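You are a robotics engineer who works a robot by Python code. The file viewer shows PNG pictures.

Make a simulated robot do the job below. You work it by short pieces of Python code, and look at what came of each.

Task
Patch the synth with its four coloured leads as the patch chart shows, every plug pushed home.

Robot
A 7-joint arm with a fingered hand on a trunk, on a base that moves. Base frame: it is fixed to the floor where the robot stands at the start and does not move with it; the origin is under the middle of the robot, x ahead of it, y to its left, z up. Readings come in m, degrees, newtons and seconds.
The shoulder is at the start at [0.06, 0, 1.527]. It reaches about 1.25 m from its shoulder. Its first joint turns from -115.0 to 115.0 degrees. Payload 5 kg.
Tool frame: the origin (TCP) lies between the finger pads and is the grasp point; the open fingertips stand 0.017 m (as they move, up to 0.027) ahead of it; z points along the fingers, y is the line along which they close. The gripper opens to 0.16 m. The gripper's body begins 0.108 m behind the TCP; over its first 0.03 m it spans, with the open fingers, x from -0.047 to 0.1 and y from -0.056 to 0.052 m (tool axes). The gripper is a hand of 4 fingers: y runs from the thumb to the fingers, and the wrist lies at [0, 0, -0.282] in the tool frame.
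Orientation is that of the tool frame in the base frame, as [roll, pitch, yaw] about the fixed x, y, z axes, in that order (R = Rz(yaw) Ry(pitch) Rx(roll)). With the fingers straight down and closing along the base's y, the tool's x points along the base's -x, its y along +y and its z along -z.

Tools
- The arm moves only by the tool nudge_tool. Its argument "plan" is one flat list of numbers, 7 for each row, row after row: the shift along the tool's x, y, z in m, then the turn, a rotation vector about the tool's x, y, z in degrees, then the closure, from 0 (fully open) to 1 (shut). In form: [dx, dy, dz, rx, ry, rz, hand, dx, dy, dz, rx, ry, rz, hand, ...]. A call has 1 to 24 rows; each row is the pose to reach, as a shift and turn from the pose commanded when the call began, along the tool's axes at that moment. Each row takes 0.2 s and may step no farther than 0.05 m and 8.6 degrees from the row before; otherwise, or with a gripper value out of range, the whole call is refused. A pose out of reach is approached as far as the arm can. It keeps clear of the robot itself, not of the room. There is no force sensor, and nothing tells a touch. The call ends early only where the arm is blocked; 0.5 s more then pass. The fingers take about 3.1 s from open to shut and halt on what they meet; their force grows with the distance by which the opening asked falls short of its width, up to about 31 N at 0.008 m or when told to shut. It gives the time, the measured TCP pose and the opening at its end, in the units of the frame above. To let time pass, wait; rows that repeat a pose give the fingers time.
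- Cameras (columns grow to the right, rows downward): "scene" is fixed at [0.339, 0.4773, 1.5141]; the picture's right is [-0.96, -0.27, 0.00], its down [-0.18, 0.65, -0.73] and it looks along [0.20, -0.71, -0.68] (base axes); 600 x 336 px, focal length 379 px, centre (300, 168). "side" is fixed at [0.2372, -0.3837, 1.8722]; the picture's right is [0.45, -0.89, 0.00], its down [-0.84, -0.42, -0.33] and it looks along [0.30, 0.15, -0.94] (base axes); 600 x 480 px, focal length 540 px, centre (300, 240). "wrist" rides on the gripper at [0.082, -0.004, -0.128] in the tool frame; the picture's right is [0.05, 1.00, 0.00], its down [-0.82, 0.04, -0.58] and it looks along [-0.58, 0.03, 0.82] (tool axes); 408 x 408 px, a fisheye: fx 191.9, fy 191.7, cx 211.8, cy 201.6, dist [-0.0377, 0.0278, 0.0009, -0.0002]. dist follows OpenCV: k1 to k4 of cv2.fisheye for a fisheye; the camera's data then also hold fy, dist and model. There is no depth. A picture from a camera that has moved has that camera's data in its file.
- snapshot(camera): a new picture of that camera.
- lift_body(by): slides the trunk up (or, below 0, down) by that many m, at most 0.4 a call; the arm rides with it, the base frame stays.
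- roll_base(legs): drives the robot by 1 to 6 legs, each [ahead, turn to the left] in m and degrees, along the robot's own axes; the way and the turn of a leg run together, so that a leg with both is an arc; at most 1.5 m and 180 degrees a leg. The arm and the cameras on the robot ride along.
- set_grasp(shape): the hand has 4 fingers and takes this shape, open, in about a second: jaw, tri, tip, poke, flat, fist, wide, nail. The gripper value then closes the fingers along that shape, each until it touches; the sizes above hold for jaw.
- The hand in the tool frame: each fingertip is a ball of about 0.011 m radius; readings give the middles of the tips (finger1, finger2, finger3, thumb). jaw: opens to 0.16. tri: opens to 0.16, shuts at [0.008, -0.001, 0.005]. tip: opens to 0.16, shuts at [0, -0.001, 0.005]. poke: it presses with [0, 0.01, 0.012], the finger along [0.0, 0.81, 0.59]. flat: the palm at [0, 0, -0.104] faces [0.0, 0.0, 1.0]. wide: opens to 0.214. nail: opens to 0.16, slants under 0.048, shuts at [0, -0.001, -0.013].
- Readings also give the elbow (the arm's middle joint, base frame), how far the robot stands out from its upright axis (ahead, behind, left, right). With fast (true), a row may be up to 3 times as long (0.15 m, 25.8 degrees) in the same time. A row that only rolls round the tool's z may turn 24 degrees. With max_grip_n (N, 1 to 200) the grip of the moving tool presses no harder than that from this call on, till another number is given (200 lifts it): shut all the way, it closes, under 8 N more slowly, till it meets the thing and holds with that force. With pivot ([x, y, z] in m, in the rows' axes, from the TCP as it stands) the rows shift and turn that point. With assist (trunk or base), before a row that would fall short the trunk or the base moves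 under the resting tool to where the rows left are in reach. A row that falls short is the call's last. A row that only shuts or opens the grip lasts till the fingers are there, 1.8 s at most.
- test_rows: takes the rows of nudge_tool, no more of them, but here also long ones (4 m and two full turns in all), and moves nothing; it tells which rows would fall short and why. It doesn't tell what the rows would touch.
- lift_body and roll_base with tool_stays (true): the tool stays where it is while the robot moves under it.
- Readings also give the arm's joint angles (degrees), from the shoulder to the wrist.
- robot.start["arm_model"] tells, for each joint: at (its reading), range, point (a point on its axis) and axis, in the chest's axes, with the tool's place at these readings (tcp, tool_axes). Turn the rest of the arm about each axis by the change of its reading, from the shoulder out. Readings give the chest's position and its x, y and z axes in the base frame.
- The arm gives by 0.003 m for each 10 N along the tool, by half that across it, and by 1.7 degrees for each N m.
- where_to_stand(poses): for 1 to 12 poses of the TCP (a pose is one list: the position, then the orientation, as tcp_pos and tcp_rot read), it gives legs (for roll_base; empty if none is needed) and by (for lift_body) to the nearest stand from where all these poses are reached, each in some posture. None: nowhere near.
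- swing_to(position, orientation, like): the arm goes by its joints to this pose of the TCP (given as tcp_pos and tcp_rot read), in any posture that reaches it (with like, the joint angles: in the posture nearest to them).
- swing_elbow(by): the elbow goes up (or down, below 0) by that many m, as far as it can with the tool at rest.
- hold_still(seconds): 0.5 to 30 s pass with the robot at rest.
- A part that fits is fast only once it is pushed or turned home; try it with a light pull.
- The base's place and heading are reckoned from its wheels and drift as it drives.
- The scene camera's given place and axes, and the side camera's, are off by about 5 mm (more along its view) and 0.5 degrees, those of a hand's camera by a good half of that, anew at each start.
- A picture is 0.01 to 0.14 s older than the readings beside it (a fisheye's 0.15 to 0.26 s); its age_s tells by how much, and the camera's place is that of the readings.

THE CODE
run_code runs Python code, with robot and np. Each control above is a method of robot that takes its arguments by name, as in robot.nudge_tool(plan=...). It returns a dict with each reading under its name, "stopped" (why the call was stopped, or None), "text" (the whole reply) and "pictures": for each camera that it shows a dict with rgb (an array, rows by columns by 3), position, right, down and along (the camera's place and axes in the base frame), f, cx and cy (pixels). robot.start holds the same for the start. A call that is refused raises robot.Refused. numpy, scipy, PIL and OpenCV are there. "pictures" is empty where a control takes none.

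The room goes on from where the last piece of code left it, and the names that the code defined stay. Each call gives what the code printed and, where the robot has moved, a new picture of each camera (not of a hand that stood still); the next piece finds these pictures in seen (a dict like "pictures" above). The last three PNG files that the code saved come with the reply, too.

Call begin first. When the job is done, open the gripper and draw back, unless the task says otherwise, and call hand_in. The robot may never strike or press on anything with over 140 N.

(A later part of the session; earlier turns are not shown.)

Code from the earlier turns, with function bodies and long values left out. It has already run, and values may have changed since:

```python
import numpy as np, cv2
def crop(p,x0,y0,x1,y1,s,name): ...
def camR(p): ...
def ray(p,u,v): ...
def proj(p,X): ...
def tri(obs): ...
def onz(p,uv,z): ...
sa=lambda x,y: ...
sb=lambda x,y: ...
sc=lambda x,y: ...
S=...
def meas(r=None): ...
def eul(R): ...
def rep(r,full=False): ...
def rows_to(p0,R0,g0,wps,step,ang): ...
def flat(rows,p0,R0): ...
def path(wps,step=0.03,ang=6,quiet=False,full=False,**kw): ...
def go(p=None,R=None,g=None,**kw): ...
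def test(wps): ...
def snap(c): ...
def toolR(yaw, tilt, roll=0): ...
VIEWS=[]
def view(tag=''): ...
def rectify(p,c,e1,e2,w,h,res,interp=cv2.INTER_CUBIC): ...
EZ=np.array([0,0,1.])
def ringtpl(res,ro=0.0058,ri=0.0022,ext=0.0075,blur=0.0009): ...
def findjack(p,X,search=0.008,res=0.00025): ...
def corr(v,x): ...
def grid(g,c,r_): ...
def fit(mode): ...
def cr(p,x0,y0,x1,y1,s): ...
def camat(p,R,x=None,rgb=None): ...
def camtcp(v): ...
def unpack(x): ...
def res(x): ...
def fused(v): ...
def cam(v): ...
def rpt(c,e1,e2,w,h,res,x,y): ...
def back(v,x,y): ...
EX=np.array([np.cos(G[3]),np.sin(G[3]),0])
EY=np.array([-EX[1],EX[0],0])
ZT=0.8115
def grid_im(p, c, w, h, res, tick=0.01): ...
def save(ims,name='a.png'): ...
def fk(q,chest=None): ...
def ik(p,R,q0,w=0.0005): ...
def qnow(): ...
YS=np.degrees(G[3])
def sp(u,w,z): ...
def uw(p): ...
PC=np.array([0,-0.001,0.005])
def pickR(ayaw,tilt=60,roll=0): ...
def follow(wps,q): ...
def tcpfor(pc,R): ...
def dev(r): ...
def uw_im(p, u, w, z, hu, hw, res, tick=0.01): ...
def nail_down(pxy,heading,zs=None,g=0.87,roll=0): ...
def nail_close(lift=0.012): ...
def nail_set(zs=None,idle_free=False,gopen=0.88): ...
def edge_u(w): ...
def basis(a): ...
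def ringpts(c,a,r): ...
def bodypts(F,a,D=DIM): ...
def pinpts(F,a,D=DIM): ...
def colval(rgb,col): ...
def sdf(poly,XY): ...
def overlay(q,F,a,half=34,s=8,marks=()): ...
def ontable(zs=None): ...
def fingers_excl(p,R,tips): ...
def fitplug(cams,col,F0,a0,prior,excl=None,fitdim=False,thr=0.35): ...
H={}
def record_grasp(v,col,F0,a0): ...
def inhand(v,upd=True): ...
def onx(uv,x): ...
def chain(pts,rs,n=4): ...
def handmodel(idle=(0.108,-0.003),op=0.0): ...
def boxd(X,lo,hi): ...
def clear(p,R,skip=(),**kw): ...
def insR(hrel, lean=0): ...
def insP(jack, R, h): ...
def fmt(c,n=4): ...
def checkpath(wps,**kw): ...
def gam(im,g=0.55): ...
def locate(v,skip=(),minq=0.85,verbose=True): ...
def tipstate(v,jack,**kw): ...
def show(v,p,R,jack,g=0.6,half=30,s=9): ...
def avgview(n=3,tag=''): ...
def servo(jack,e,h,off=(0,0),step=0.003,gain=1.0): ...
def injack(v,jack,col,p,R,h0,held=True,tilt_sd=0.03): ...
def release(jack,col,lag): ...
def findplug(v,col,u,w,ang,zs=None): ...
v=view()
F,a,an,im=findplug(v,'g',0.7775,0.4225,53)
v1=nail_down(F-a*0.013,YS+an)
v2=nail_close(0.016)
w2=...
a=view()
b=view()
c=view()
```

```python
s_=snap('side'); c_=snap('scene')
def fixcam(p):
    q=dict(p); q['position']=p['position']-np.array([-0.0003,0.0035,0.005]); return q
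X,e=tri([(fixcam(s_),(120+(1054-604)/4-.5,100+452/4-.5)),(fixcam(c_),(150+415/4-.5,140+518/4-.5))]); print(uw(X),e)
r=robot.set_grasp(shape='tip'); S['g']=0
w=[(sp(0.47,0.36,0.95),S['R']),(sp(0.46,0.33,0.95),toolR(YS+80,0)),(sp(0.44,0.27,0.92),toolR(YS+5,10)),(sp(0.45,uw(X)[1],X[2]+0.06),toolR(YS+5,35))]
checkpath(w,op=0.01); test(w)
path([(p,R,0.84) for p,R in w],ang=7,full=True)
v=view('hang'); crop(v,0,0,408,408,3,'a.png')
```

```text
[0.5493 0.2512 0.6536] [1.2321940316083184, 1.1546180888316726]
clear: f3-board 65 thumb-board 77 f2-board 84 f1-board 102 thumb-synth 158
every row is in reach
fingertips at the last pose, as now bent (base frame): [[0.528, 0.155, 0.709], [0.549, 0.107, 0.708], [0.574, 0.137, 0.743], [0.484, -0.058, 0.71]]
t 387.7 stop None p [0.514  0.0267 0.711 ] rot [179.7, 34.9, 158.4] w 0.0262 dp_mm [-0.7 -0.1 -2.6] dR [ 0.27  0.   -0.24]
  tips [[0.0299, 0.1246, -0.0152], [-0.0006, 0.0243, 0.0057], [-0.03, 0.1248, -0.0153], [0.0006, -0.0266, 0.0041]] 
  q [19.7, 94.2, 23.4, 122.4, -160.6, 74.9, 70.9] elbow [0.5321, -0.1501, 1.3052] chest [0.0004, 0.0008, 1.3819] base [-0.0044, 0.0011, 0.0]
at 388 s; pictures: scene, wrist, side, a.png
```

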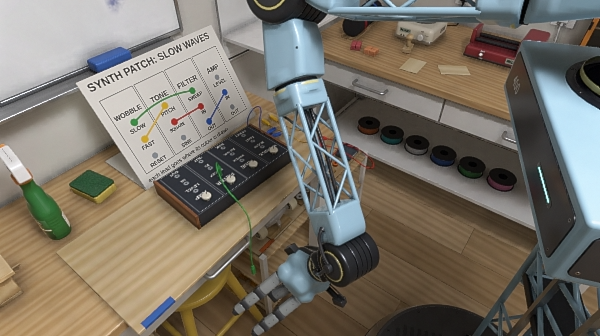

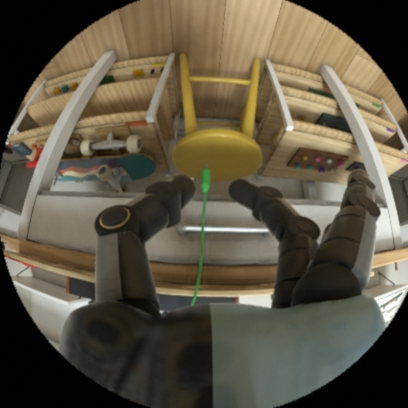

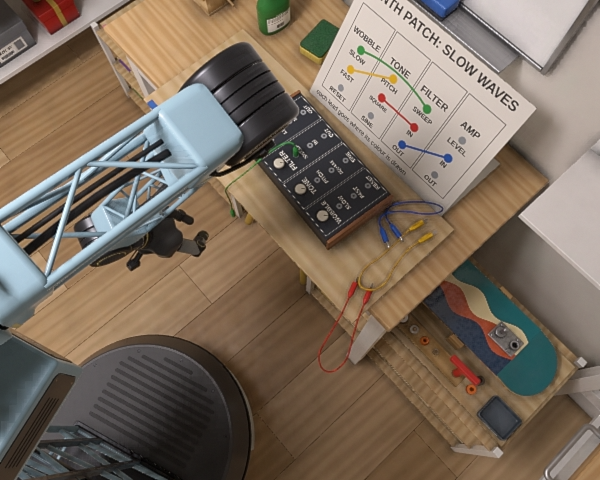

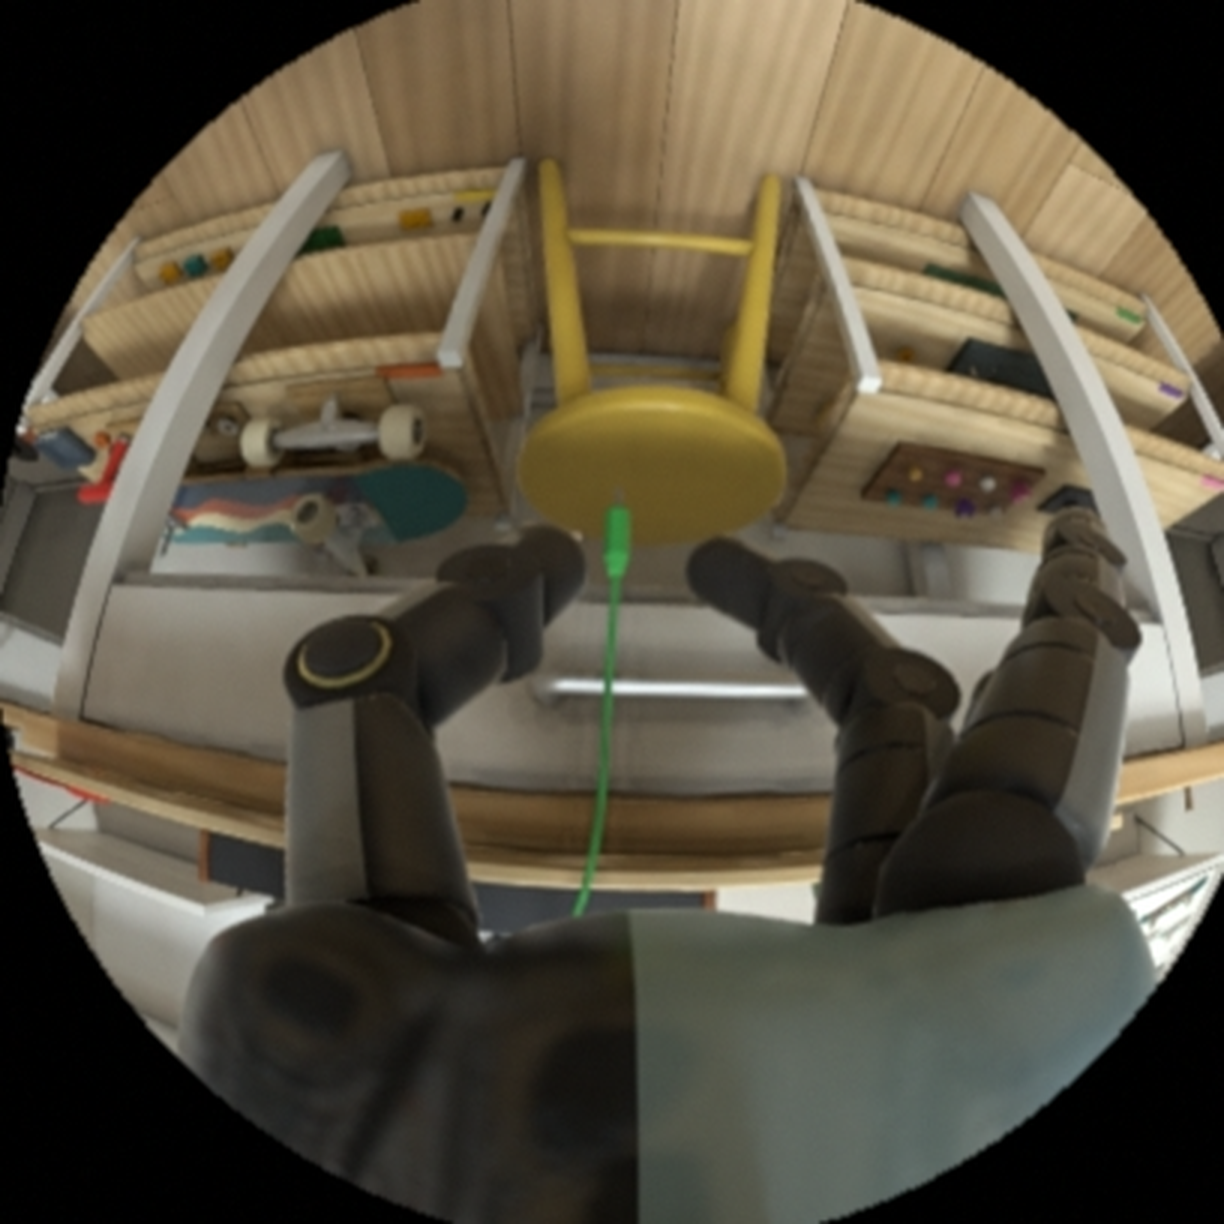

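```python
HV=[v]
Xh=X.copy()
for dy,hr in[(0.05,-20),(-0.05,30)]:
    R=toolR(YS+hr,35); p=sp(0.46,uw(Xh)[1]+dy,Xh[2]+0.045)
    r=go(p,R,ang=6,full=True); HV.append(view('hang'))
def free3d(vs,col,F0,a0):
    qs=[cam(x) for x in vs]; exs={id(q):fingers_excl(*fused(x),x['tips']) for q,x in zip(qs,vs)}
    F,a,b=fitplug(qs,col,F0,a0,lambda F,a:np.zeros(1),excl=lambda q,XY:exs[id(q)](q,XY),thr=0.45)
    print('face',uw(F),'dir uwz',uw(a),'bias %.2f'%b); return F,a,[overlay(q,F,a,half=26,s=8) for q in qs]
save([cr(x,100,120,320,300,2.4) for x in HV],'b.png')
def blob(v,col,near,rad=22):
    q=cam(v); c=proj(q,near); val=colval(v['rgb'],col); m=cv2.morphologyEx((val>30).astype(np.uint8),cv2.MORPH_OPEN,np.ones((5,5),np.uint8))
    yy,xx=np.nonzero(m); k=np.hypot(xx-c[0],yy-c[1])<rad; return q,(xx[k].mean(),yy[k].mean())
X,e=tri([blob(x,'g',Xh) for x in HV]); print(uw(X),e)
F,a,ims=free3d(HV,'g',X-[0,0,0.013],-EZ); save(ims)
```

```text
t 389.6 stop None p [0.5434 0.065  0.6974] rot [-179.6, 34.9, 133.9] w 0.0262 dp_mm [-2.3 -2.3 -1.2] dR [-0.16  0.31 -0.14]
  tips [[0.0299, 0.1246, -0.0152], [-0.0006, 0.0243, 0.0057], [-0.03, 0.1248, -0.0153], [0.0006, -0.0266, 0.0041]] 
  q [18.0, 100.4, 36.5, 110.9, -139.1, 81.0, 74.6] elbow [0.5292, -0.124, 1.2575] chest [-0.0011, -0.0002, 1.3821] base [-0.0044, 0.0011, 0.0]
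t 392.8 stop None p [0.5183 0.0102 0.6991] rot [-179.8, 34.9, 164.6] w 0.0262 dp_mm [16.7 32.7  0.5] dR [ -0.15   0.12 -19.32]
  tips [[0.0299, 0.1246, -0.0152], [-0.0006, 0.0243, 0.0057], [-0.03, 0.1248, -0.0153], [0.0006, -0.0266, 0.0041]] 
  q [-9.4, 88.1, 0.4, 121.8, -163.9, 63.1, 103.2] elbow [0.5516, 0.0859, 1.3541] chest [-0.0008, -0.0001, 1.3783] base [-0.0044, 0.0011, 0.0]
[0.551  0.2519 0.6523] [1.6335135949389512, 0.5632501462853915, 1.2798212532443316]
face [0.5506 0.2509 0.6373] dir uwz [-0.022  -0.0306 -0.9993] bias 0.45
at 393 s; pictures: scene, wrist, side, b.png, a.png
```

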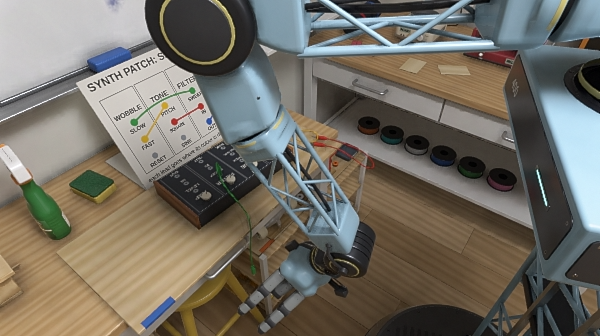

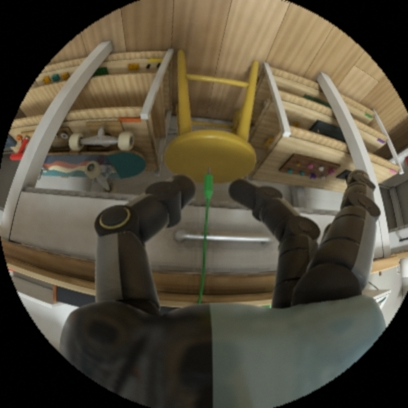

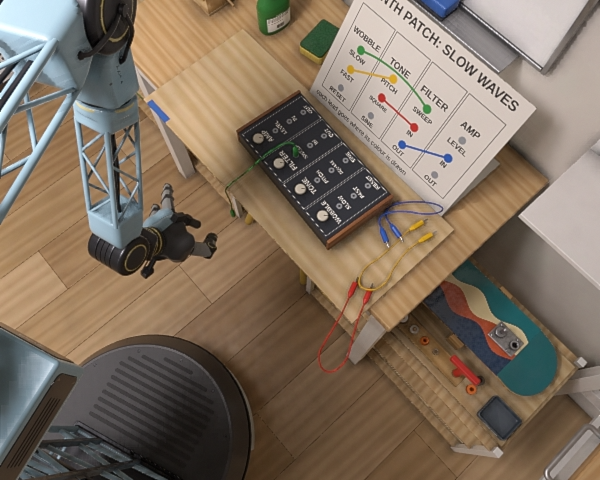

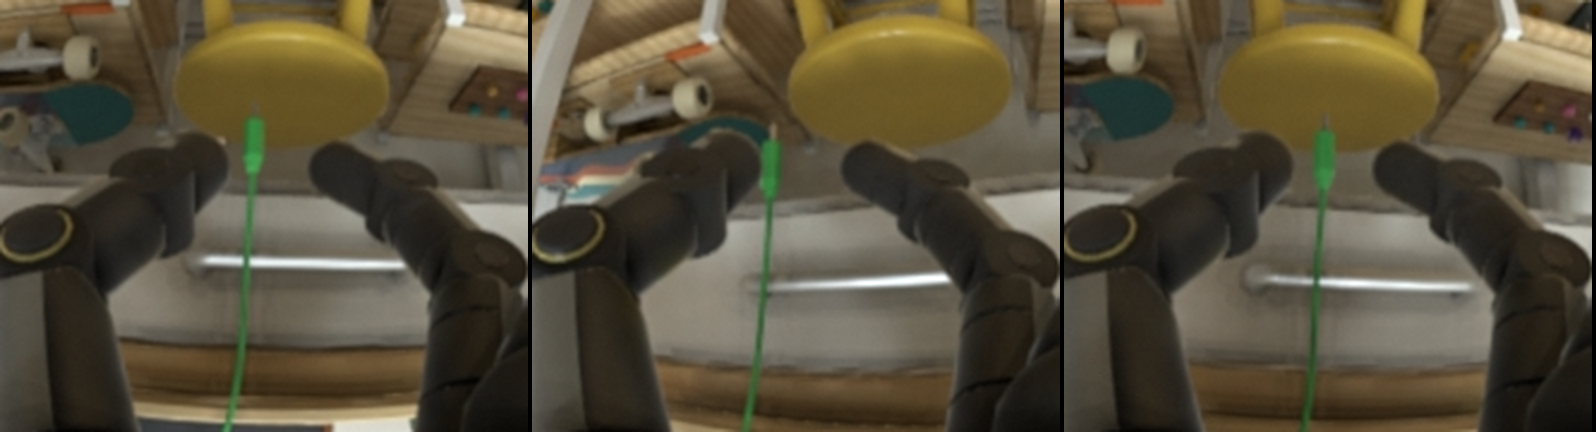

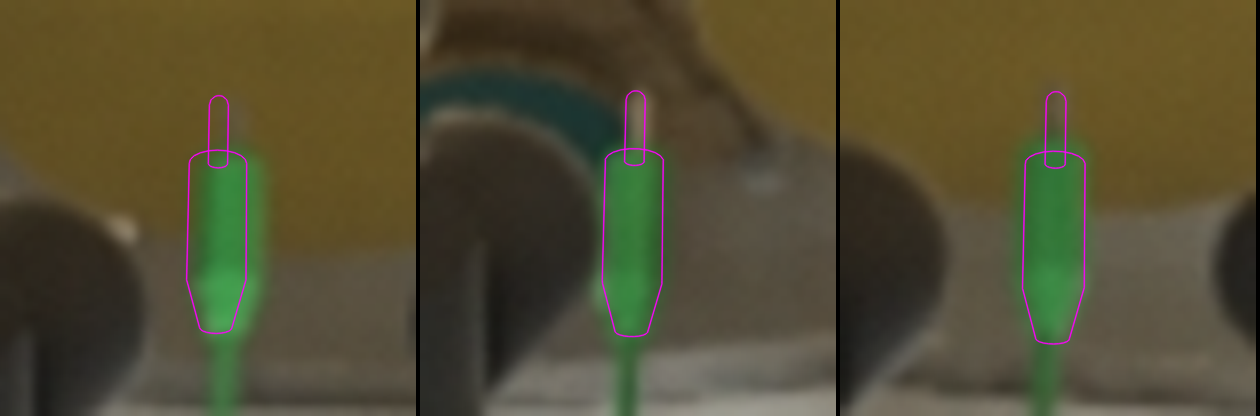

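```python
print(S['last']['text'])
S['p'],S['R']=meas()
def path(wps,step=0.03,ang=6,quiet=False,full=False,**kw):
    rows=rows_to(S['p'],S['R'],S['g'],wps,step,ang)
    while rows:
        ch,rows=rows[:24],rows[24:]
        r=robot.nudge_tool(plan=flat(ch,S['p'],S['R']),**kw)
        S['p'],S['R'],S['g']=ch[-1]; S['last']=r
        dp,dr=dev(r)
        if r['stopped'] or np.linalg.norm(dp)>14 or np.linalg.norm(dr)>2.5 or 'short' in r['text']:
            print('STOPPED/SHORT',r['text']); rep(r,True); S['p'],S['R']=meas(r); raise RuntimeError('move fell short')
    if not quiet: rep(r,full)
    return r
def swing(p,R,like=None):
    kw={} if like is None else {'like':[float(x) for x in like]}
    r=robot.swing_to(position=[float(x) for x in p],orientation=[float(x) for x in eul(R)],**kw); S['p'],S['R']=np.array(p,float),R; rep(r,True); return r
w=[(S['p']-EX*0.03+[0,0,0.1],toolR(YS+5,30)),(np.array([0.52,0.05,1.0]),toolR(YS,0))]
test(w); path([(p,R,None) for p,R in w],ang=7,full=True)
ql,e=ik(S['p'],S['R'],np.array([0,60,0,115,0,-10,-30.])); print(ql,e)
```

```text
t: 392.8
tcp_pos: [0.5183, 0.0102, 0.6991]
tcp_rot: [-179.8, 34.9, 164.6]
gripper_width: 0.0262
shape: tip
fingertips: [[0.0299, 0.1246, -0.0152], [-0.0006, 0.0243, 0.0057], [-0.03, 0.1248, -0.0153], [0.0006, -0.0266, 0.0041]]
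joint angles: [-9.4, 88.1, 0.4, 121.8, -163.9, 63.1, 103.2]
elbow: [0.5516, 0.0859, 1.3541]
out of reach, approached as far as the arm can: row 6 (row 6: joint 5 at its end (1 is at the shoulder); short by 0.005 m and 3.0 degrees)
joints allow a turn about the tool's z of: [90.0, -280.0]
trunk travel left (down, up): [-0.737, 0.253]
robot x, y, heading: [-0.0044, 0.0011, 0.0]
stands out: [0.64, 0.31, 0.35, 0.35]
chest position: [-0.0008, -0.0001, 1.3783]
chest axes: [[1.0, 0.0, -0.0002], [0.0, 1.0, 0.0002], [0.0002, -0.0002, 1.0]]
every row is in reach
fingertips at the last pose, as now bent (base frame): [[0.547, 0.177, 1.015], [0.529, 0.073, 0.994], [0.601, 0.151, 1.015], [0.507, 0.028, 0.996]]
t 396.1 stop None p [0.52   0.0482 1.0012] rot [179.7, 0.1, 154.0] w 0.0262 dp_mm [ 0.  -1.8  1.2] dR [ 0.23 -0.22  0.19]
  tips [[0.0299, 0.1246, -0.0152], [-0.0006, 0.0243, 0.0057], [-0.03, 0.1248, -0.0153], [0.0006, -0.0266, 0.0041]] 
  q [-16.6, 41.0, -11.8, 131.8, -134.3, -10.9, 78.4] elbow [0.4082, 0.0942, 1.7329] chest [-0.0005, -0.0001, 1.3808] base [-0.0044, 0.0011, 0.0]
[ -3.512   40.5594   2.9428 131.5928 -13.5911   8.0983 -44.6005] 1.3981879932083665e-07
at 396 s; pictures: scene, wrist, side
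```

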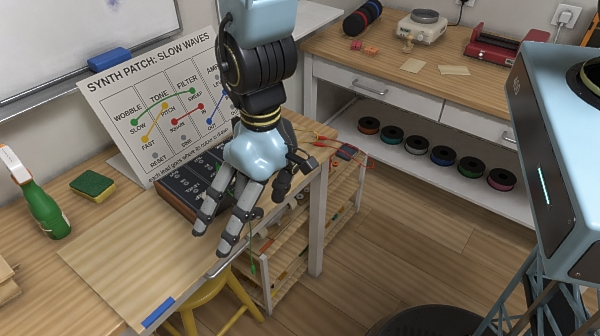

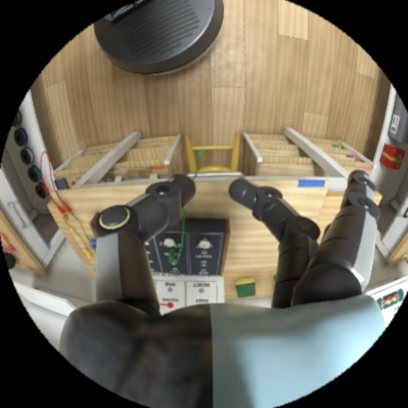

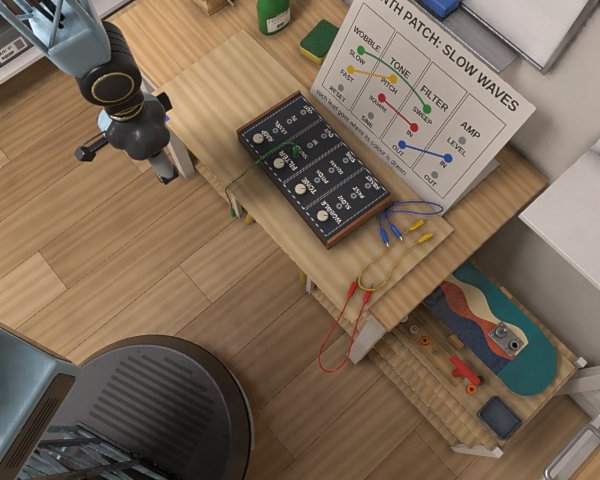

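```python
HV[2]['cmd']=HV[2]['tcp']
print('handle',[ (uw(x),e) for x,e in[tri([(cam(HV[0]),(100+205/2.4,120+262/2.4)),(cam(HV[1]),(100+(766-532)/2.4,120+286/2.4)),(cam(HV[2]),(100+(1275-1064)/2.4,120+281/2.4))])]])
swing(np.array([0.52,0.05,1.0]),toolR(YS,5),like=[-3,41,0,131,0,0,-55])
F,a,ims=free3d(HV,'g',F,-EZ)
Rv=toolR(YS+5,35)
w=[(sp(0.45,0.25,0.80),Rv),(sp(0.48,0.25,0.68),Rv)]; test(w); path([(p,R,None) for p,R in w],full=True)
cs=[]
for i in range(8):
    robot.hold_still(seconds=0.5); s_=dict(VIEWS[-1]); v=view(); cs.append(blob(v,'g',F+[0,0,0.013])[1])
print(np.round(cs,2))
```

```text
handle [(array([0.5987, 0.2328, 0.7154]), [1.905976612053488, 0.6858462771669755, 1.594280447720799])]
t 401.7 stop None p [0.5206 0.0497 1.0001] rot [179.8, 5.1, 153.8] w 0.0262 dp_mm [ 0.6 -0.3  0.1] dR [ 0.13 -0.18  0.01]
  tips [[0.0299, 0.1246, -0.0152], [-0.0006, 0.0243, 0.0057], [-0.03, 0.1248, -0.0153], [0.0006, -0.0266, 0.0041]] 
  q [-11.3, 40.4, -3.7, 134.4, -23.1, 1.2, -32.2] elbow [0.4095, 0.0674, 1.7333] chest [0.0004, -0.0004, 1.3828] base [-0.0044, 0.0011, 0.0]
face [0.5471 0.2521 0.6395] dir uwz [-0.0493 -0.0182 -0.9986] bias 0.39
every row is in reach
fingertips at the last pose, as now bent (base frame): [[0.555, 0.141, 0.675], [0.553, 0.034, 0.675], [0.601, 0.123, 0.709], [0.534, -0.013, 0.677]]
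t 404.7 stop None p [0.5393 0.011  0.6811] rot [-180.0, 35.1, 158.7] w 0.0262 dp_mm [-1.8 -1.5  1.1] dR [-0.04 -0.09 -0.11]
  tips [[0.0299, 0.1246, -0.0152], [-0.0006, 0.0243, 0.0057], [-0.03, 0.1248, -0.0153], [0.0006, -0.0266, 0.0041]] 
  q [-39.6, 94.1, -19.2, 116.7, 16.6, -48.0, -37.9] elbow [0.4504, 0.3047, 1.3083] chest [0.0001, 0.0001, 1.3833] base [-0.0044, 0.0011, 0.0]
[[207.12 191.74]
 [207.21 191.91]
 [207.15 191.8 ]
 [207.19 191.89]
 [207.13 191.79]
 [207.15 191.81]
 [207.15 191.83]
 [207.15 191.83]]
at 413 s; pictures: scene, wrist, side
```

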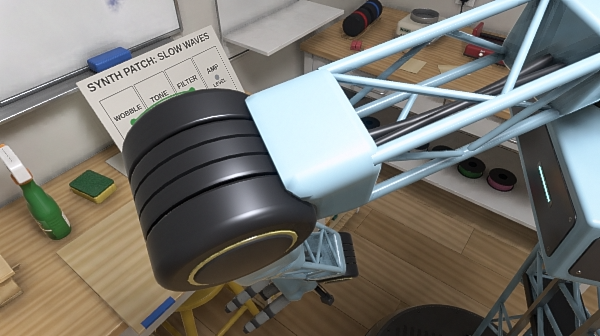

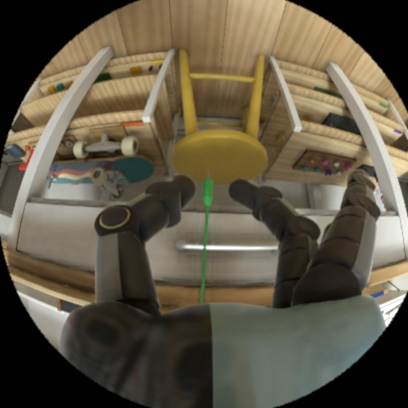

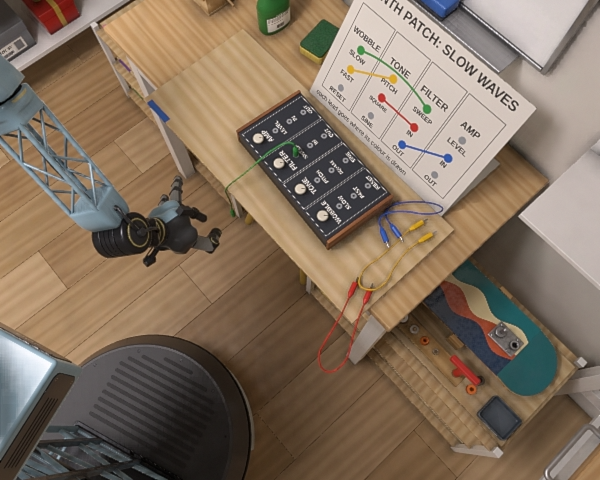

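```python
HV=[v]
def around(F,hr,back=0.06,up=0.03,side=0.0,tilt=35):
    R=toolR(YS+hr,tilt); h=sp(np.cos(np.radians(hr)),np.sin(np.radians(hr)),0)
    return F+[0,0,0.017+up]-h*back+np.cross(EZ,h)*side,R
for hr,bk in[(-22,0.075),(45,0.06)]:
    p,R=around(F,hr,bk); print(fmt(clear(p,R,op=0.008)))
    go(p,R); HV.append(avgview(2))
F,a,ims=free3d(HV,'g',F,-EZ); save(ims)
```

```text
f3-board -11 f1-board 31 f2-board 44 thumb-board 66
t 414.3 stop None p [0.5526 0.0384 0.6881] rot [179.6, 34.9, 131.5] w 0.0262 dp_mm [ 0.4 -2.2  1.6] dR [ 0.29 -0.18 -0.08]
thumb-board 17 palm-board 44 f2-board 48 f3-board 89
t 417.6 stop None p [ 0.5445 -0.0357  0.6862] rot [179.7, 34.9, -161.3] w 0.0262 dp_mm [-0.9 -1.1 -0.3] dR [0.2  0.17 0.06]
face [0.5485 0.252  0.6379] dir uwz [-0.017  -0.0253 -0.9995] bias 0.40
at 418 s; pictures: scene, wrist, side, a.png
```

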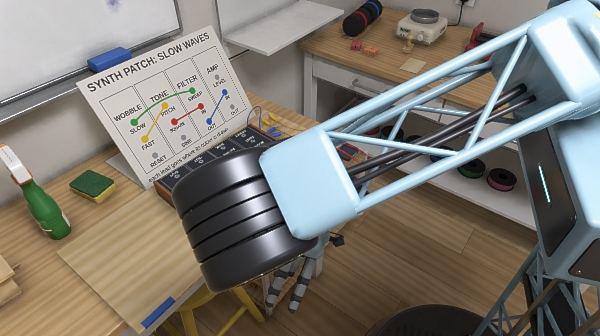

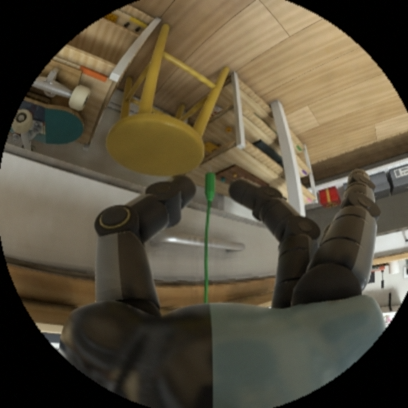

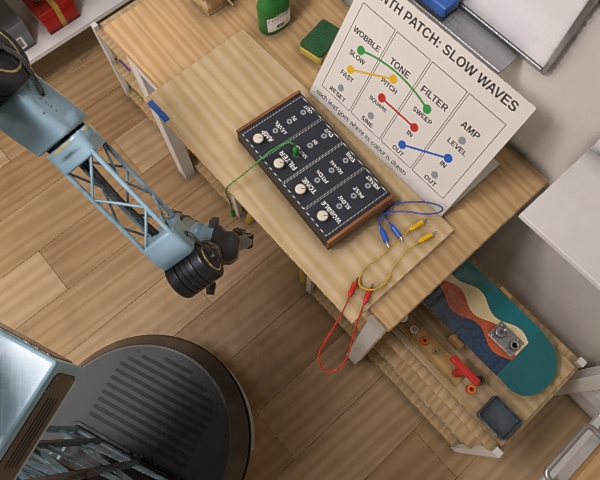

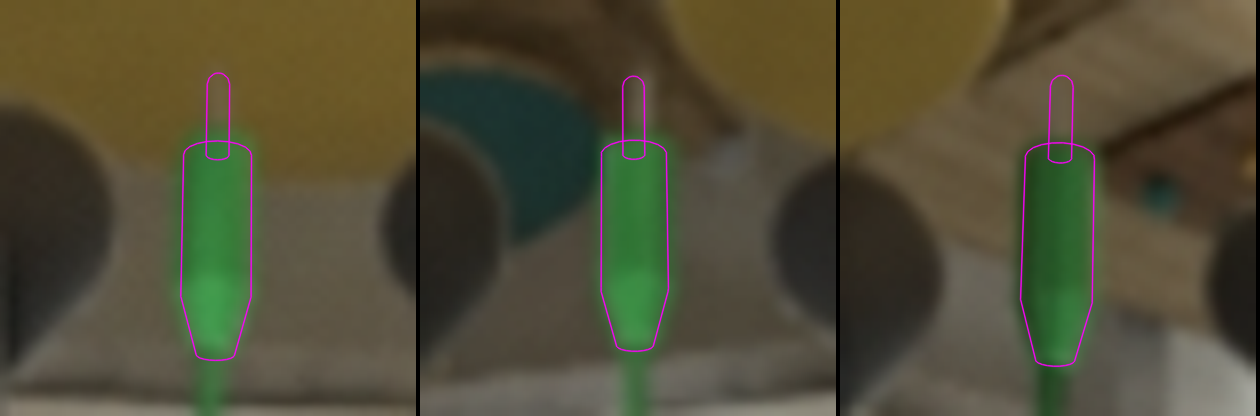

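```python
FH,AH=F.copy(),a.copy()
Rg=toolR(YS+5,32); pc=FH-AH*0.017; hv=sp(np.cos(np.radians(5)),np.sin(np.radians(5)),0)
go(tcpfor(pc-hv*0.045+[0,0,0.005],Rg),Rg,quiet=True)
r=go(tcpfor(pc,Rg),step=0.008); v=avgview(2)
p,R=fused(v); print('pinch err',np.round(R.T@(p+R@PC-pc)*1000,1))
F,a,ims=free3d(HV+[v],'g',FH,AH); save(ims[-1:]+[cr(v,130,110,300,260,3)])
```

```text
t 421.8 stop None p [ 0.6011 -0.0104  0.6591] rot [-179.9, 32.2, 158.7] w 0.0262 dp_mm [-0.6  3.4 -0. ] dR [-0.15 -0.16 -0.16]
pinch err [ 0.2  1.1 -0.2]
face [0.5484 0.2522 0.6375] dir uwz [-0.0182 -0.0229 -0.9996] bias 0.41
at 422 s; pictures: scene, wrist, side, a.png
```

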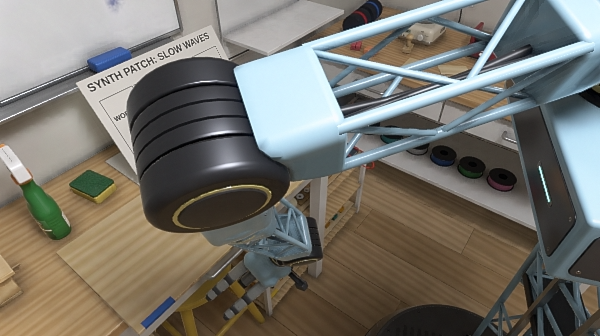

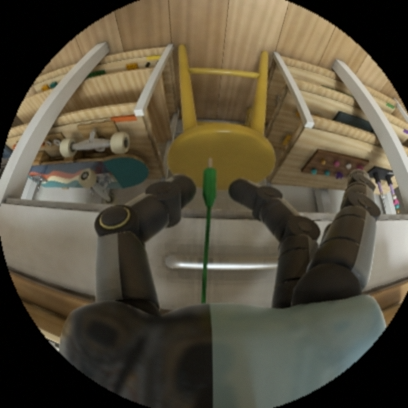

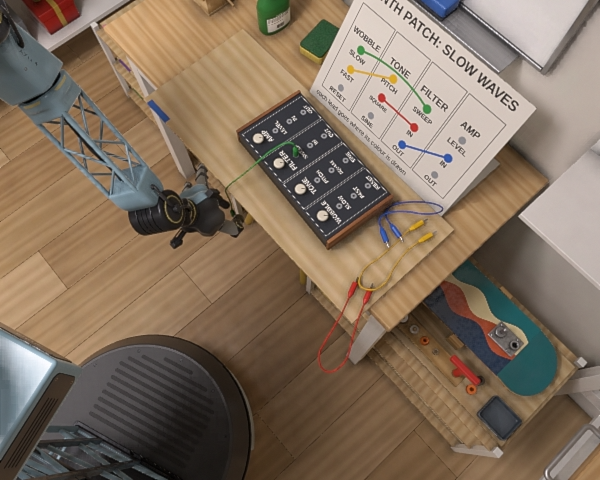

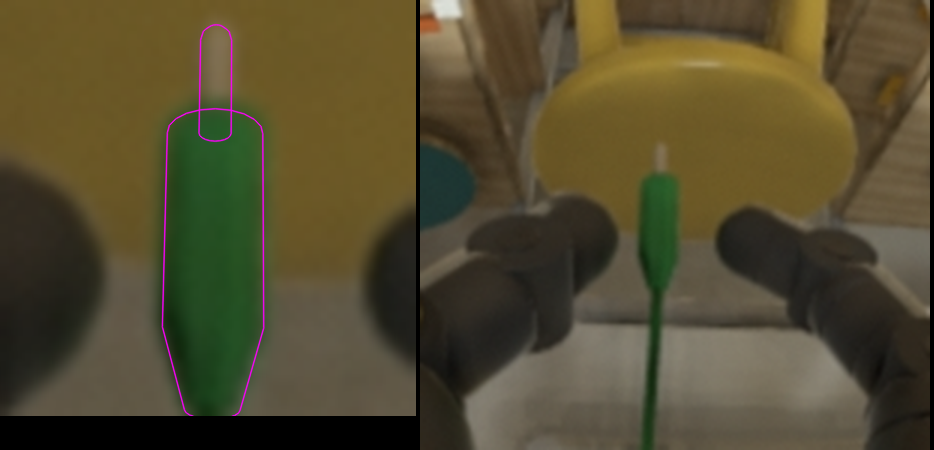

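```python
FH,AH=F.copy(),a.copy()
go(S['p']-S['R'][:,1]*0.0015,quiet=True)
r=go(g=1.0,max_grip_n=5,quiet=True); r=robot.hold_still(seconds=0.5); print(r['gripper_width'],r['fingertips'])
v=avgview(2); p,R=fused(v)
H.update(F=R.T@(FH-p),a=R.T@AH,col='g'); H['F0']=H['F'].copy(); H['a0']=H['a'].copy()
im=inhand(v); d=PC-H['F']; print('d',-d@H['a'],'off',d-H['a']*(d@H['a'])); save([im])
for hr in range(-60,91,15):
    R=insR(hr); print(hr,fmt(clear(insP('SLOW',R,-0.007),R,idle=(0.1,0.002)),5))
```

```text
0.0062 [[0.03, 0.1067, -0.0008], [-0.0007, 0.0156, 0.006], [-0.0289, 0.1074, -0.0022], [0.0002, -0.0152, 0.0049]]
inhand dF mm [-0.22  2.24 -0.33] a [ 0.547  -0.0655  0.8346] bias 0.01
d 0.01703565486027231 off [-0.0001 -0.0035 -0.0002]
-60 thumb-knob0 4 f1-synth 5 thumb-synth 10 f2-synth 12 f2-knob0 35
-45 f1-synth 5 thumb-knob0 8 thumb-synth 10 f2-synth 12 f2-knob0 33
-30 f1-synth 5 thumb-synth 10 f2-synth 12 thumb-knob0 13 f1-SWEEP 19
-15 f1-SWEEP 3 f1-synth 5 thumb-synth 10 f2-synth 12 f1-knob1 18
0 f1-knob1 2 f1-synth 5 thumb-synth 10 f1-knob2 10 f2-synth 12
15 f1-knob1 -7 f1-synth 5 thumb-synth 10 f2-synth 12 f2-knob0 21
30 f1-knob1 4 f1-synth 5 thumb-synth 10 f2-synth 12 f2-knob0 16
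45 thumb-synth 10 f2-knob0 12 f2-synth 12 f1-synth 14 f3-knob1 21
60 f2-knob0 9 thumb-synth 10 f2-synth 12 f1-synth 22 f3-knob1 24
75 f2-knob0 8 thumb-synth 10 f2-synth 12 f1-synth 25 f1-knob0 30
90 f2-knob0 9 thumb-synth 10 f2-synth 12 f1-synth 22 f1-knob0 35
at 425 s; pictures: scene, wrist, side, a.png
```

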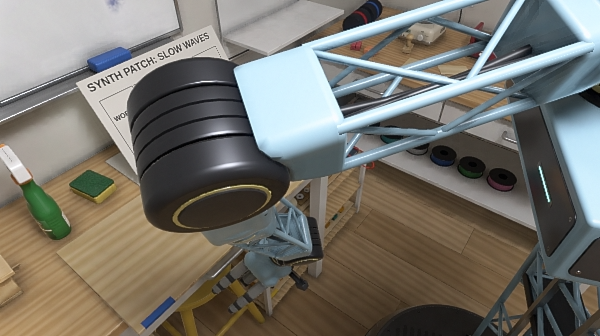

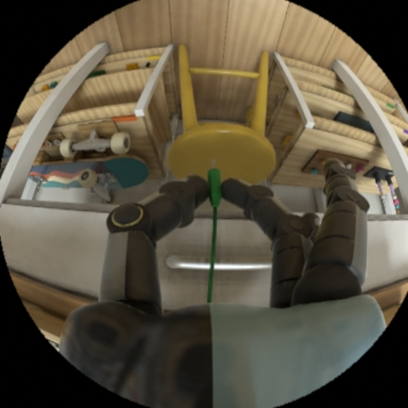

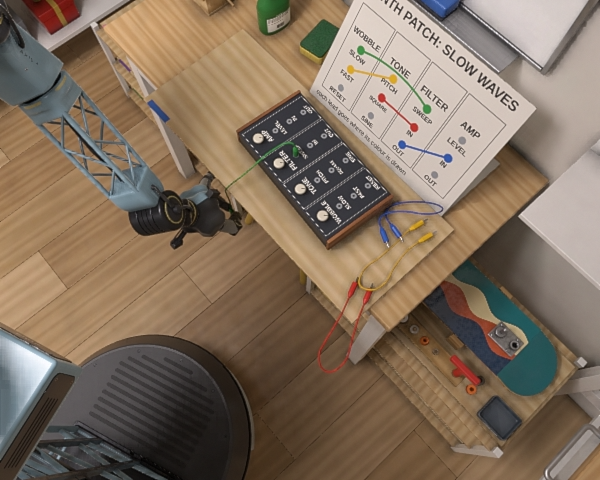

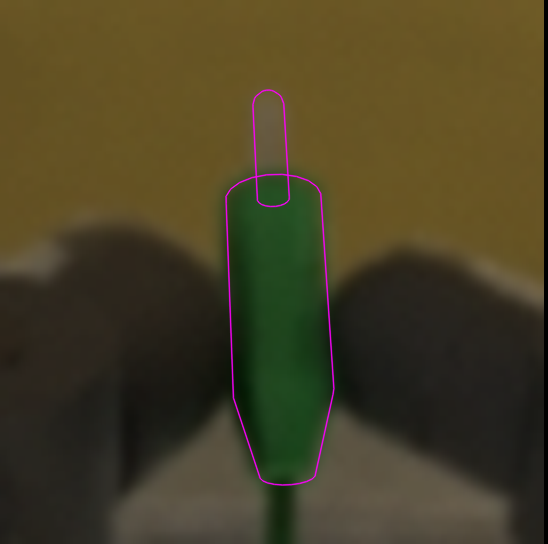

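```python
H['F0']=H['F'].copy(); H['a0']=H['a'].copy()
p0=S['p'].copy(); Ri=insR(52)
w=[(p0-EX*0.02+[0,0,0.03],S['R']),(p0-EX*0.045+[0,0,0.13],S['R']),(sp(0.51,0.2,0.90),insR(15)),(sp(0.60,0.08,0.95),Ri),(insP('SLOW',Ri,0.05),Ri),(insP('SLOW',Ri,0.012),Ri)]
test(w)
path([(p,R,None) for p,R in w[:3]],step=0.02,ang=5)
checkpath(w[3:]); path([(p,R,None) for p,R in w[3:]],step=0.015,ang=5,full=True)
v=avgview(3); inhand(v); p,R,e=tipstate(v,'SLOW'); save(show(v,p,R,'SLOW'))
```

```text
every row is in reach
fingertips at the last pose, as now bent (base frame): [[0.586, -0.185, 0.892], [0.649, -0.252, 0.899], [0.633, -0.167, 0.924], [0.661, -0.281, 0.898]]
t 428.6 stop None p [ 0.5461 -0.0464  0.8987] rot [175.6, 33.3, 166.3] w 0.0061 dp_mm [ 0.2 -0.8 -1.3] dR [-0.1  -0.12 -0.1 ]
clear: f2-knob0 25 thumb-synth 29 f2-synth 31 thumb-knob0 55 f2-knob1 68
t 434.1 stop None p [ 0.6532 -0.2707  0.9028] rot [175.4, 33.2, -156.7] w 0.0061 dp_mm [ 0.1 -2.5 -0.1] dR [0.1  0.   0.01]
  tips [[0.0305, 0.1005, 0.0015], [-0.0007, 0.0156, 0.006], [-0.0298, 0.1003, 0.0016], [0.0002, -0.0152, 0.0049]] 
  q [-4.0, 80.7, -50.9, 109.0, -62.6, -76.2, -48.8] elbow [0.5597, -0.0005, 1.434] chest [-0.0003, -0.0001, 1.3819] base [-0.0044, 0.0011, 0.0]
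inhand dF mm [ 0.05 -0.37  0.08] a [ 0.5468 -0.0708  0.8343] bias 0.38
loc 4 jacks; shift [1.1 0.8 0.7] [ 0.02 -0.    0.03] rms px 0.09
tip-jack fwd,left,up mm [ 0.8  -1.41 12.4 ] lean fwd,left deg [-0.  -0.2]
at 435 s; pictures: scene, wrist, side, a.png
```

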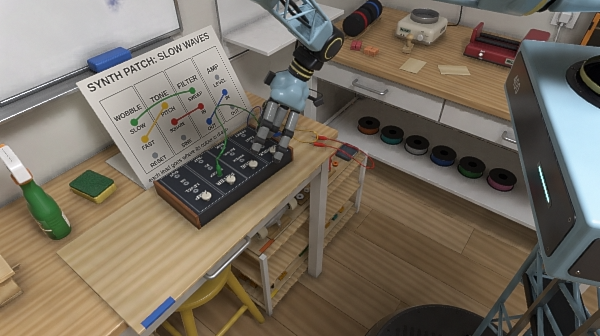

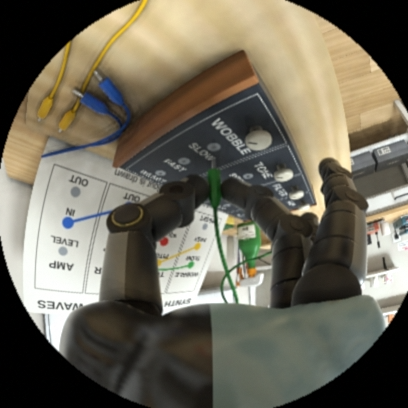

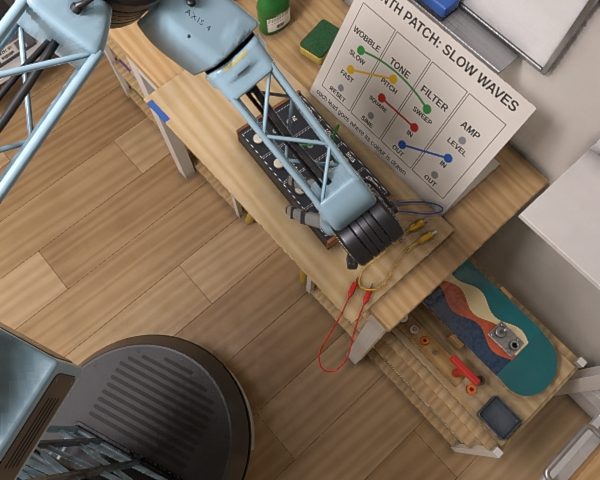

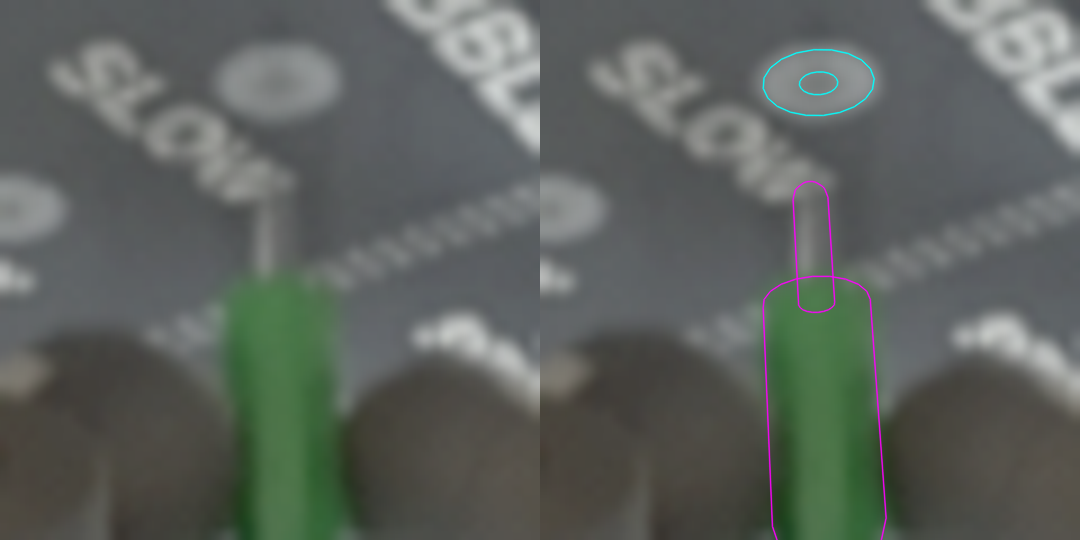

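```python
def descend(jack,e,hs,off=(0,0),skip=()):
    ims=[]
    for h in hs:
        r=servo(jack,e,h,off=off,gain=0.8 if h>-0.002 else 0.0); v=avgview(3); inhand(v,False)
        p,R,e=tipstate(v,jack,skip=[jack]+list(skip)); print('   h',h,'w',r['gripper_width'],'lag',np.round((p-S['p'])*1000,1)); ims.append(show(v,p,R,jack,half=22,s=9))
    return e,ims,v,p,R
e,ims,v,p,R=descend('SLOW',e,[0.005,0.0015,-0.0015,-0.004])
save(np.vstack([np.hstack(ims[:2]),np.hstack(ims[2:])]))
```

```text
inhand dF mm [ 0.06 -0.72  0.1 ] a [ 0.5464 -0.0794  0.8338] bias 0.39
loc 2 jacks; shift [0.3 0.4 0.8] [ 0.   -0.01  0.  ] rms px 0.03
tip-jack fwd,left,up mm [-0.4   0.7   5.66] lean fwd,left deg [ 0.  -0.3]
   h 0.005 w 0.0068 lag [0.2 0.1 1.2]
inhand dF mm [-0.01 -0.4  -0.02] a [ 0.547  -0.0647  0.8346] bias 0.38
loc 2 jacks; shift [0.2 1.  0.8] [ 0.   -0.02  0.02] rms px 0.04
tip-jack fwd,left,up mm [0.26 0.63 0.93] lean fwd,left deg [ 0.  -0.3]
   h 0.0015 w 0.0068 lag [0.3 0.7 0.6]
inhand dF mm [-0.06 -0.42 -0.1 ] a [ 0.547  -0.0648  0.8346] bias 0.47
few jacks 1
tip-jack fwd,left,up mm [-0.74 -0.32 -2.07] lean fwd,left deg [-0.  -0.3]
   h -0.0015 w 0.0068 lag [-0.2 -0.1  0. ]
inhand dF mm [-0.1  -0.58 -0.16] a [ 0.5467 -0.073   0.8341] bias 0.51
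few jacks 1
tip-jack fwd,left,up mm [-0.55 -0.17 -3.73] lean fwd,left deg [-0.  -0.3]
   h -0.004 w 0.0069 lag [-0.1  0.2  0.3]
at 440 s; pictures: scene, wrist, side, a.png
```

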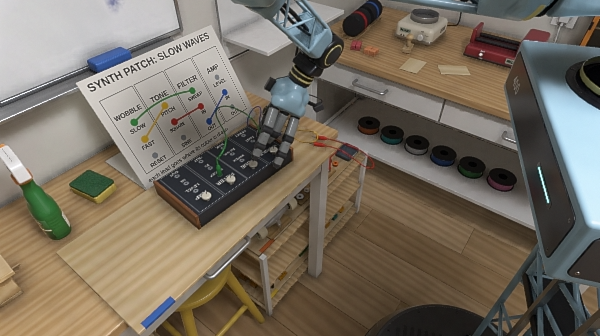

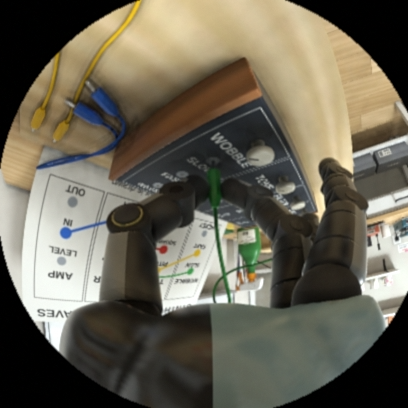

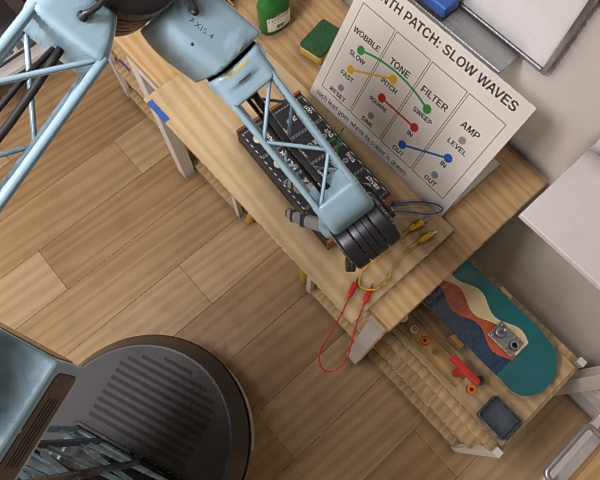

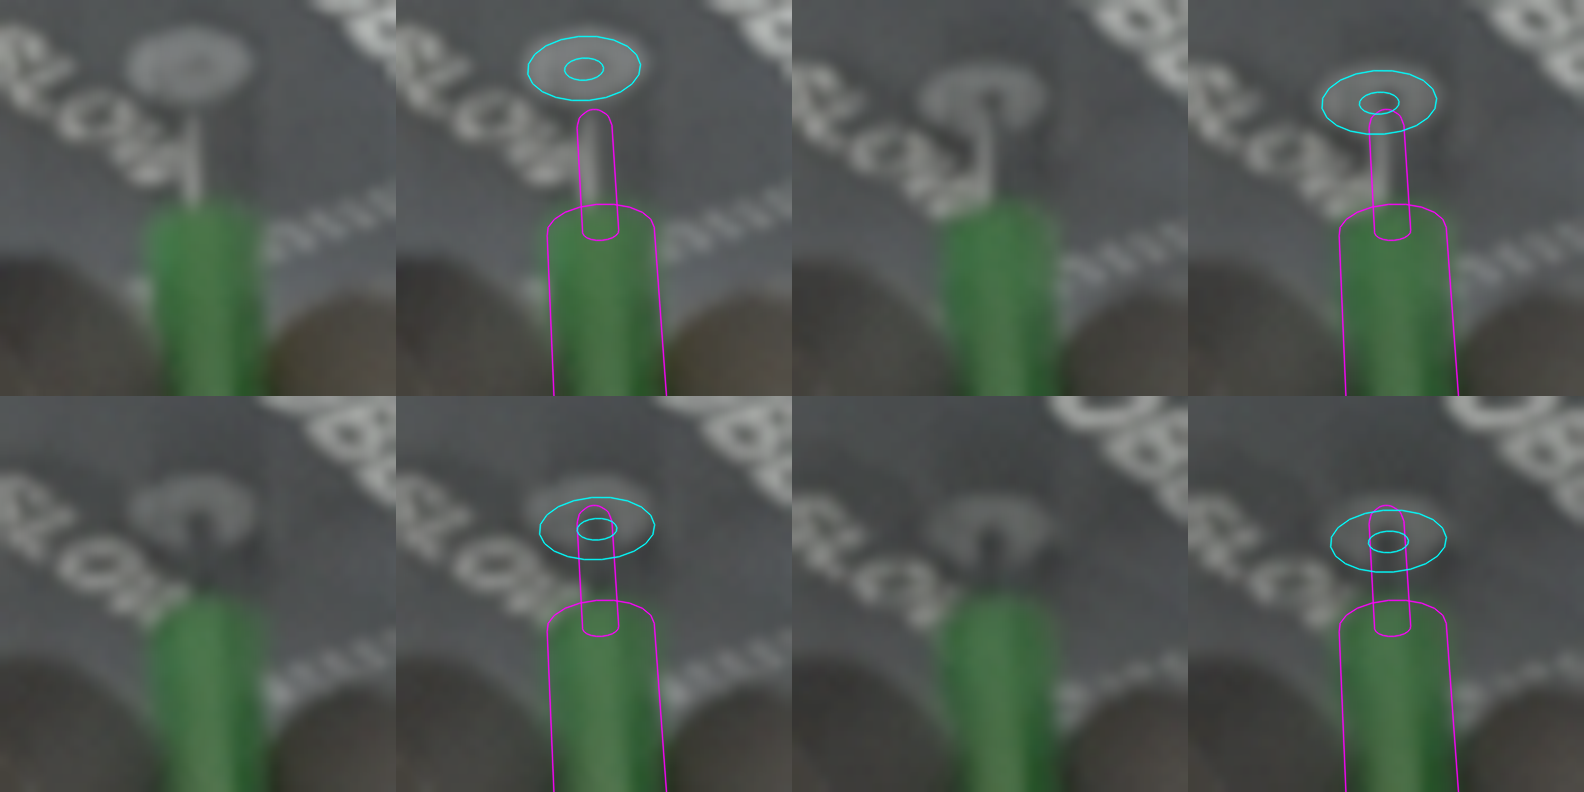

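```python
r=go(S['p']-[0,0,0.004],step=0.002,quiet=True); v=avgview(2); inhand(v,False); p,R,e=tipstate(v,'SLOW',skip=['SLOW']); i0=show(v,p,R,'SLOW',half=22,s=9)
r=go(g=1.0,max_grip_n=25,quiet=True); r=robot.hold_still(seconds=1.0); print(r['gripper_width'],r['fingertips'],*dev(r))
v=avgview(2); inhand(v,False); p,R,e=tipstate(v,'SLOW',skip=['SLOW']); i1=show(v,p,R,'SLOW',half=22,s=9)
save(np.vstack([i0,i1]))
```

```text
inhand dF mm [-0.18 -0.64 -0.28] a [ 0.5468 -0.0709  0.8343] bias 0.18
few jacks 0
tip-jack fwd,left,up mm [-0.84 -0.62 -6.87] lean fwd,left deg [ 0.  -0.3]
0.0066 [[0.0302, 0.0948, 0.0039], [-0.0003, 0.015, 0.0058], [-0.0295, 0.096, 0.0039], [0.0001, -0.0136, 0.0043]] [-0.9 -0.8  1.7] [0.1  0.   0.01]
inhand dF mm [-0.34 -0.54 -0.52] a [ 0.547  -0.0665  0.8345] bias 0.32
few jacks 0
tip-jack fwd,left,up mm [-0.72 -0.52 -7.13] lean fwd,left deg [ 0.  -0.3]
at 444 s; pictures: scene, wrist, side, a.png
```

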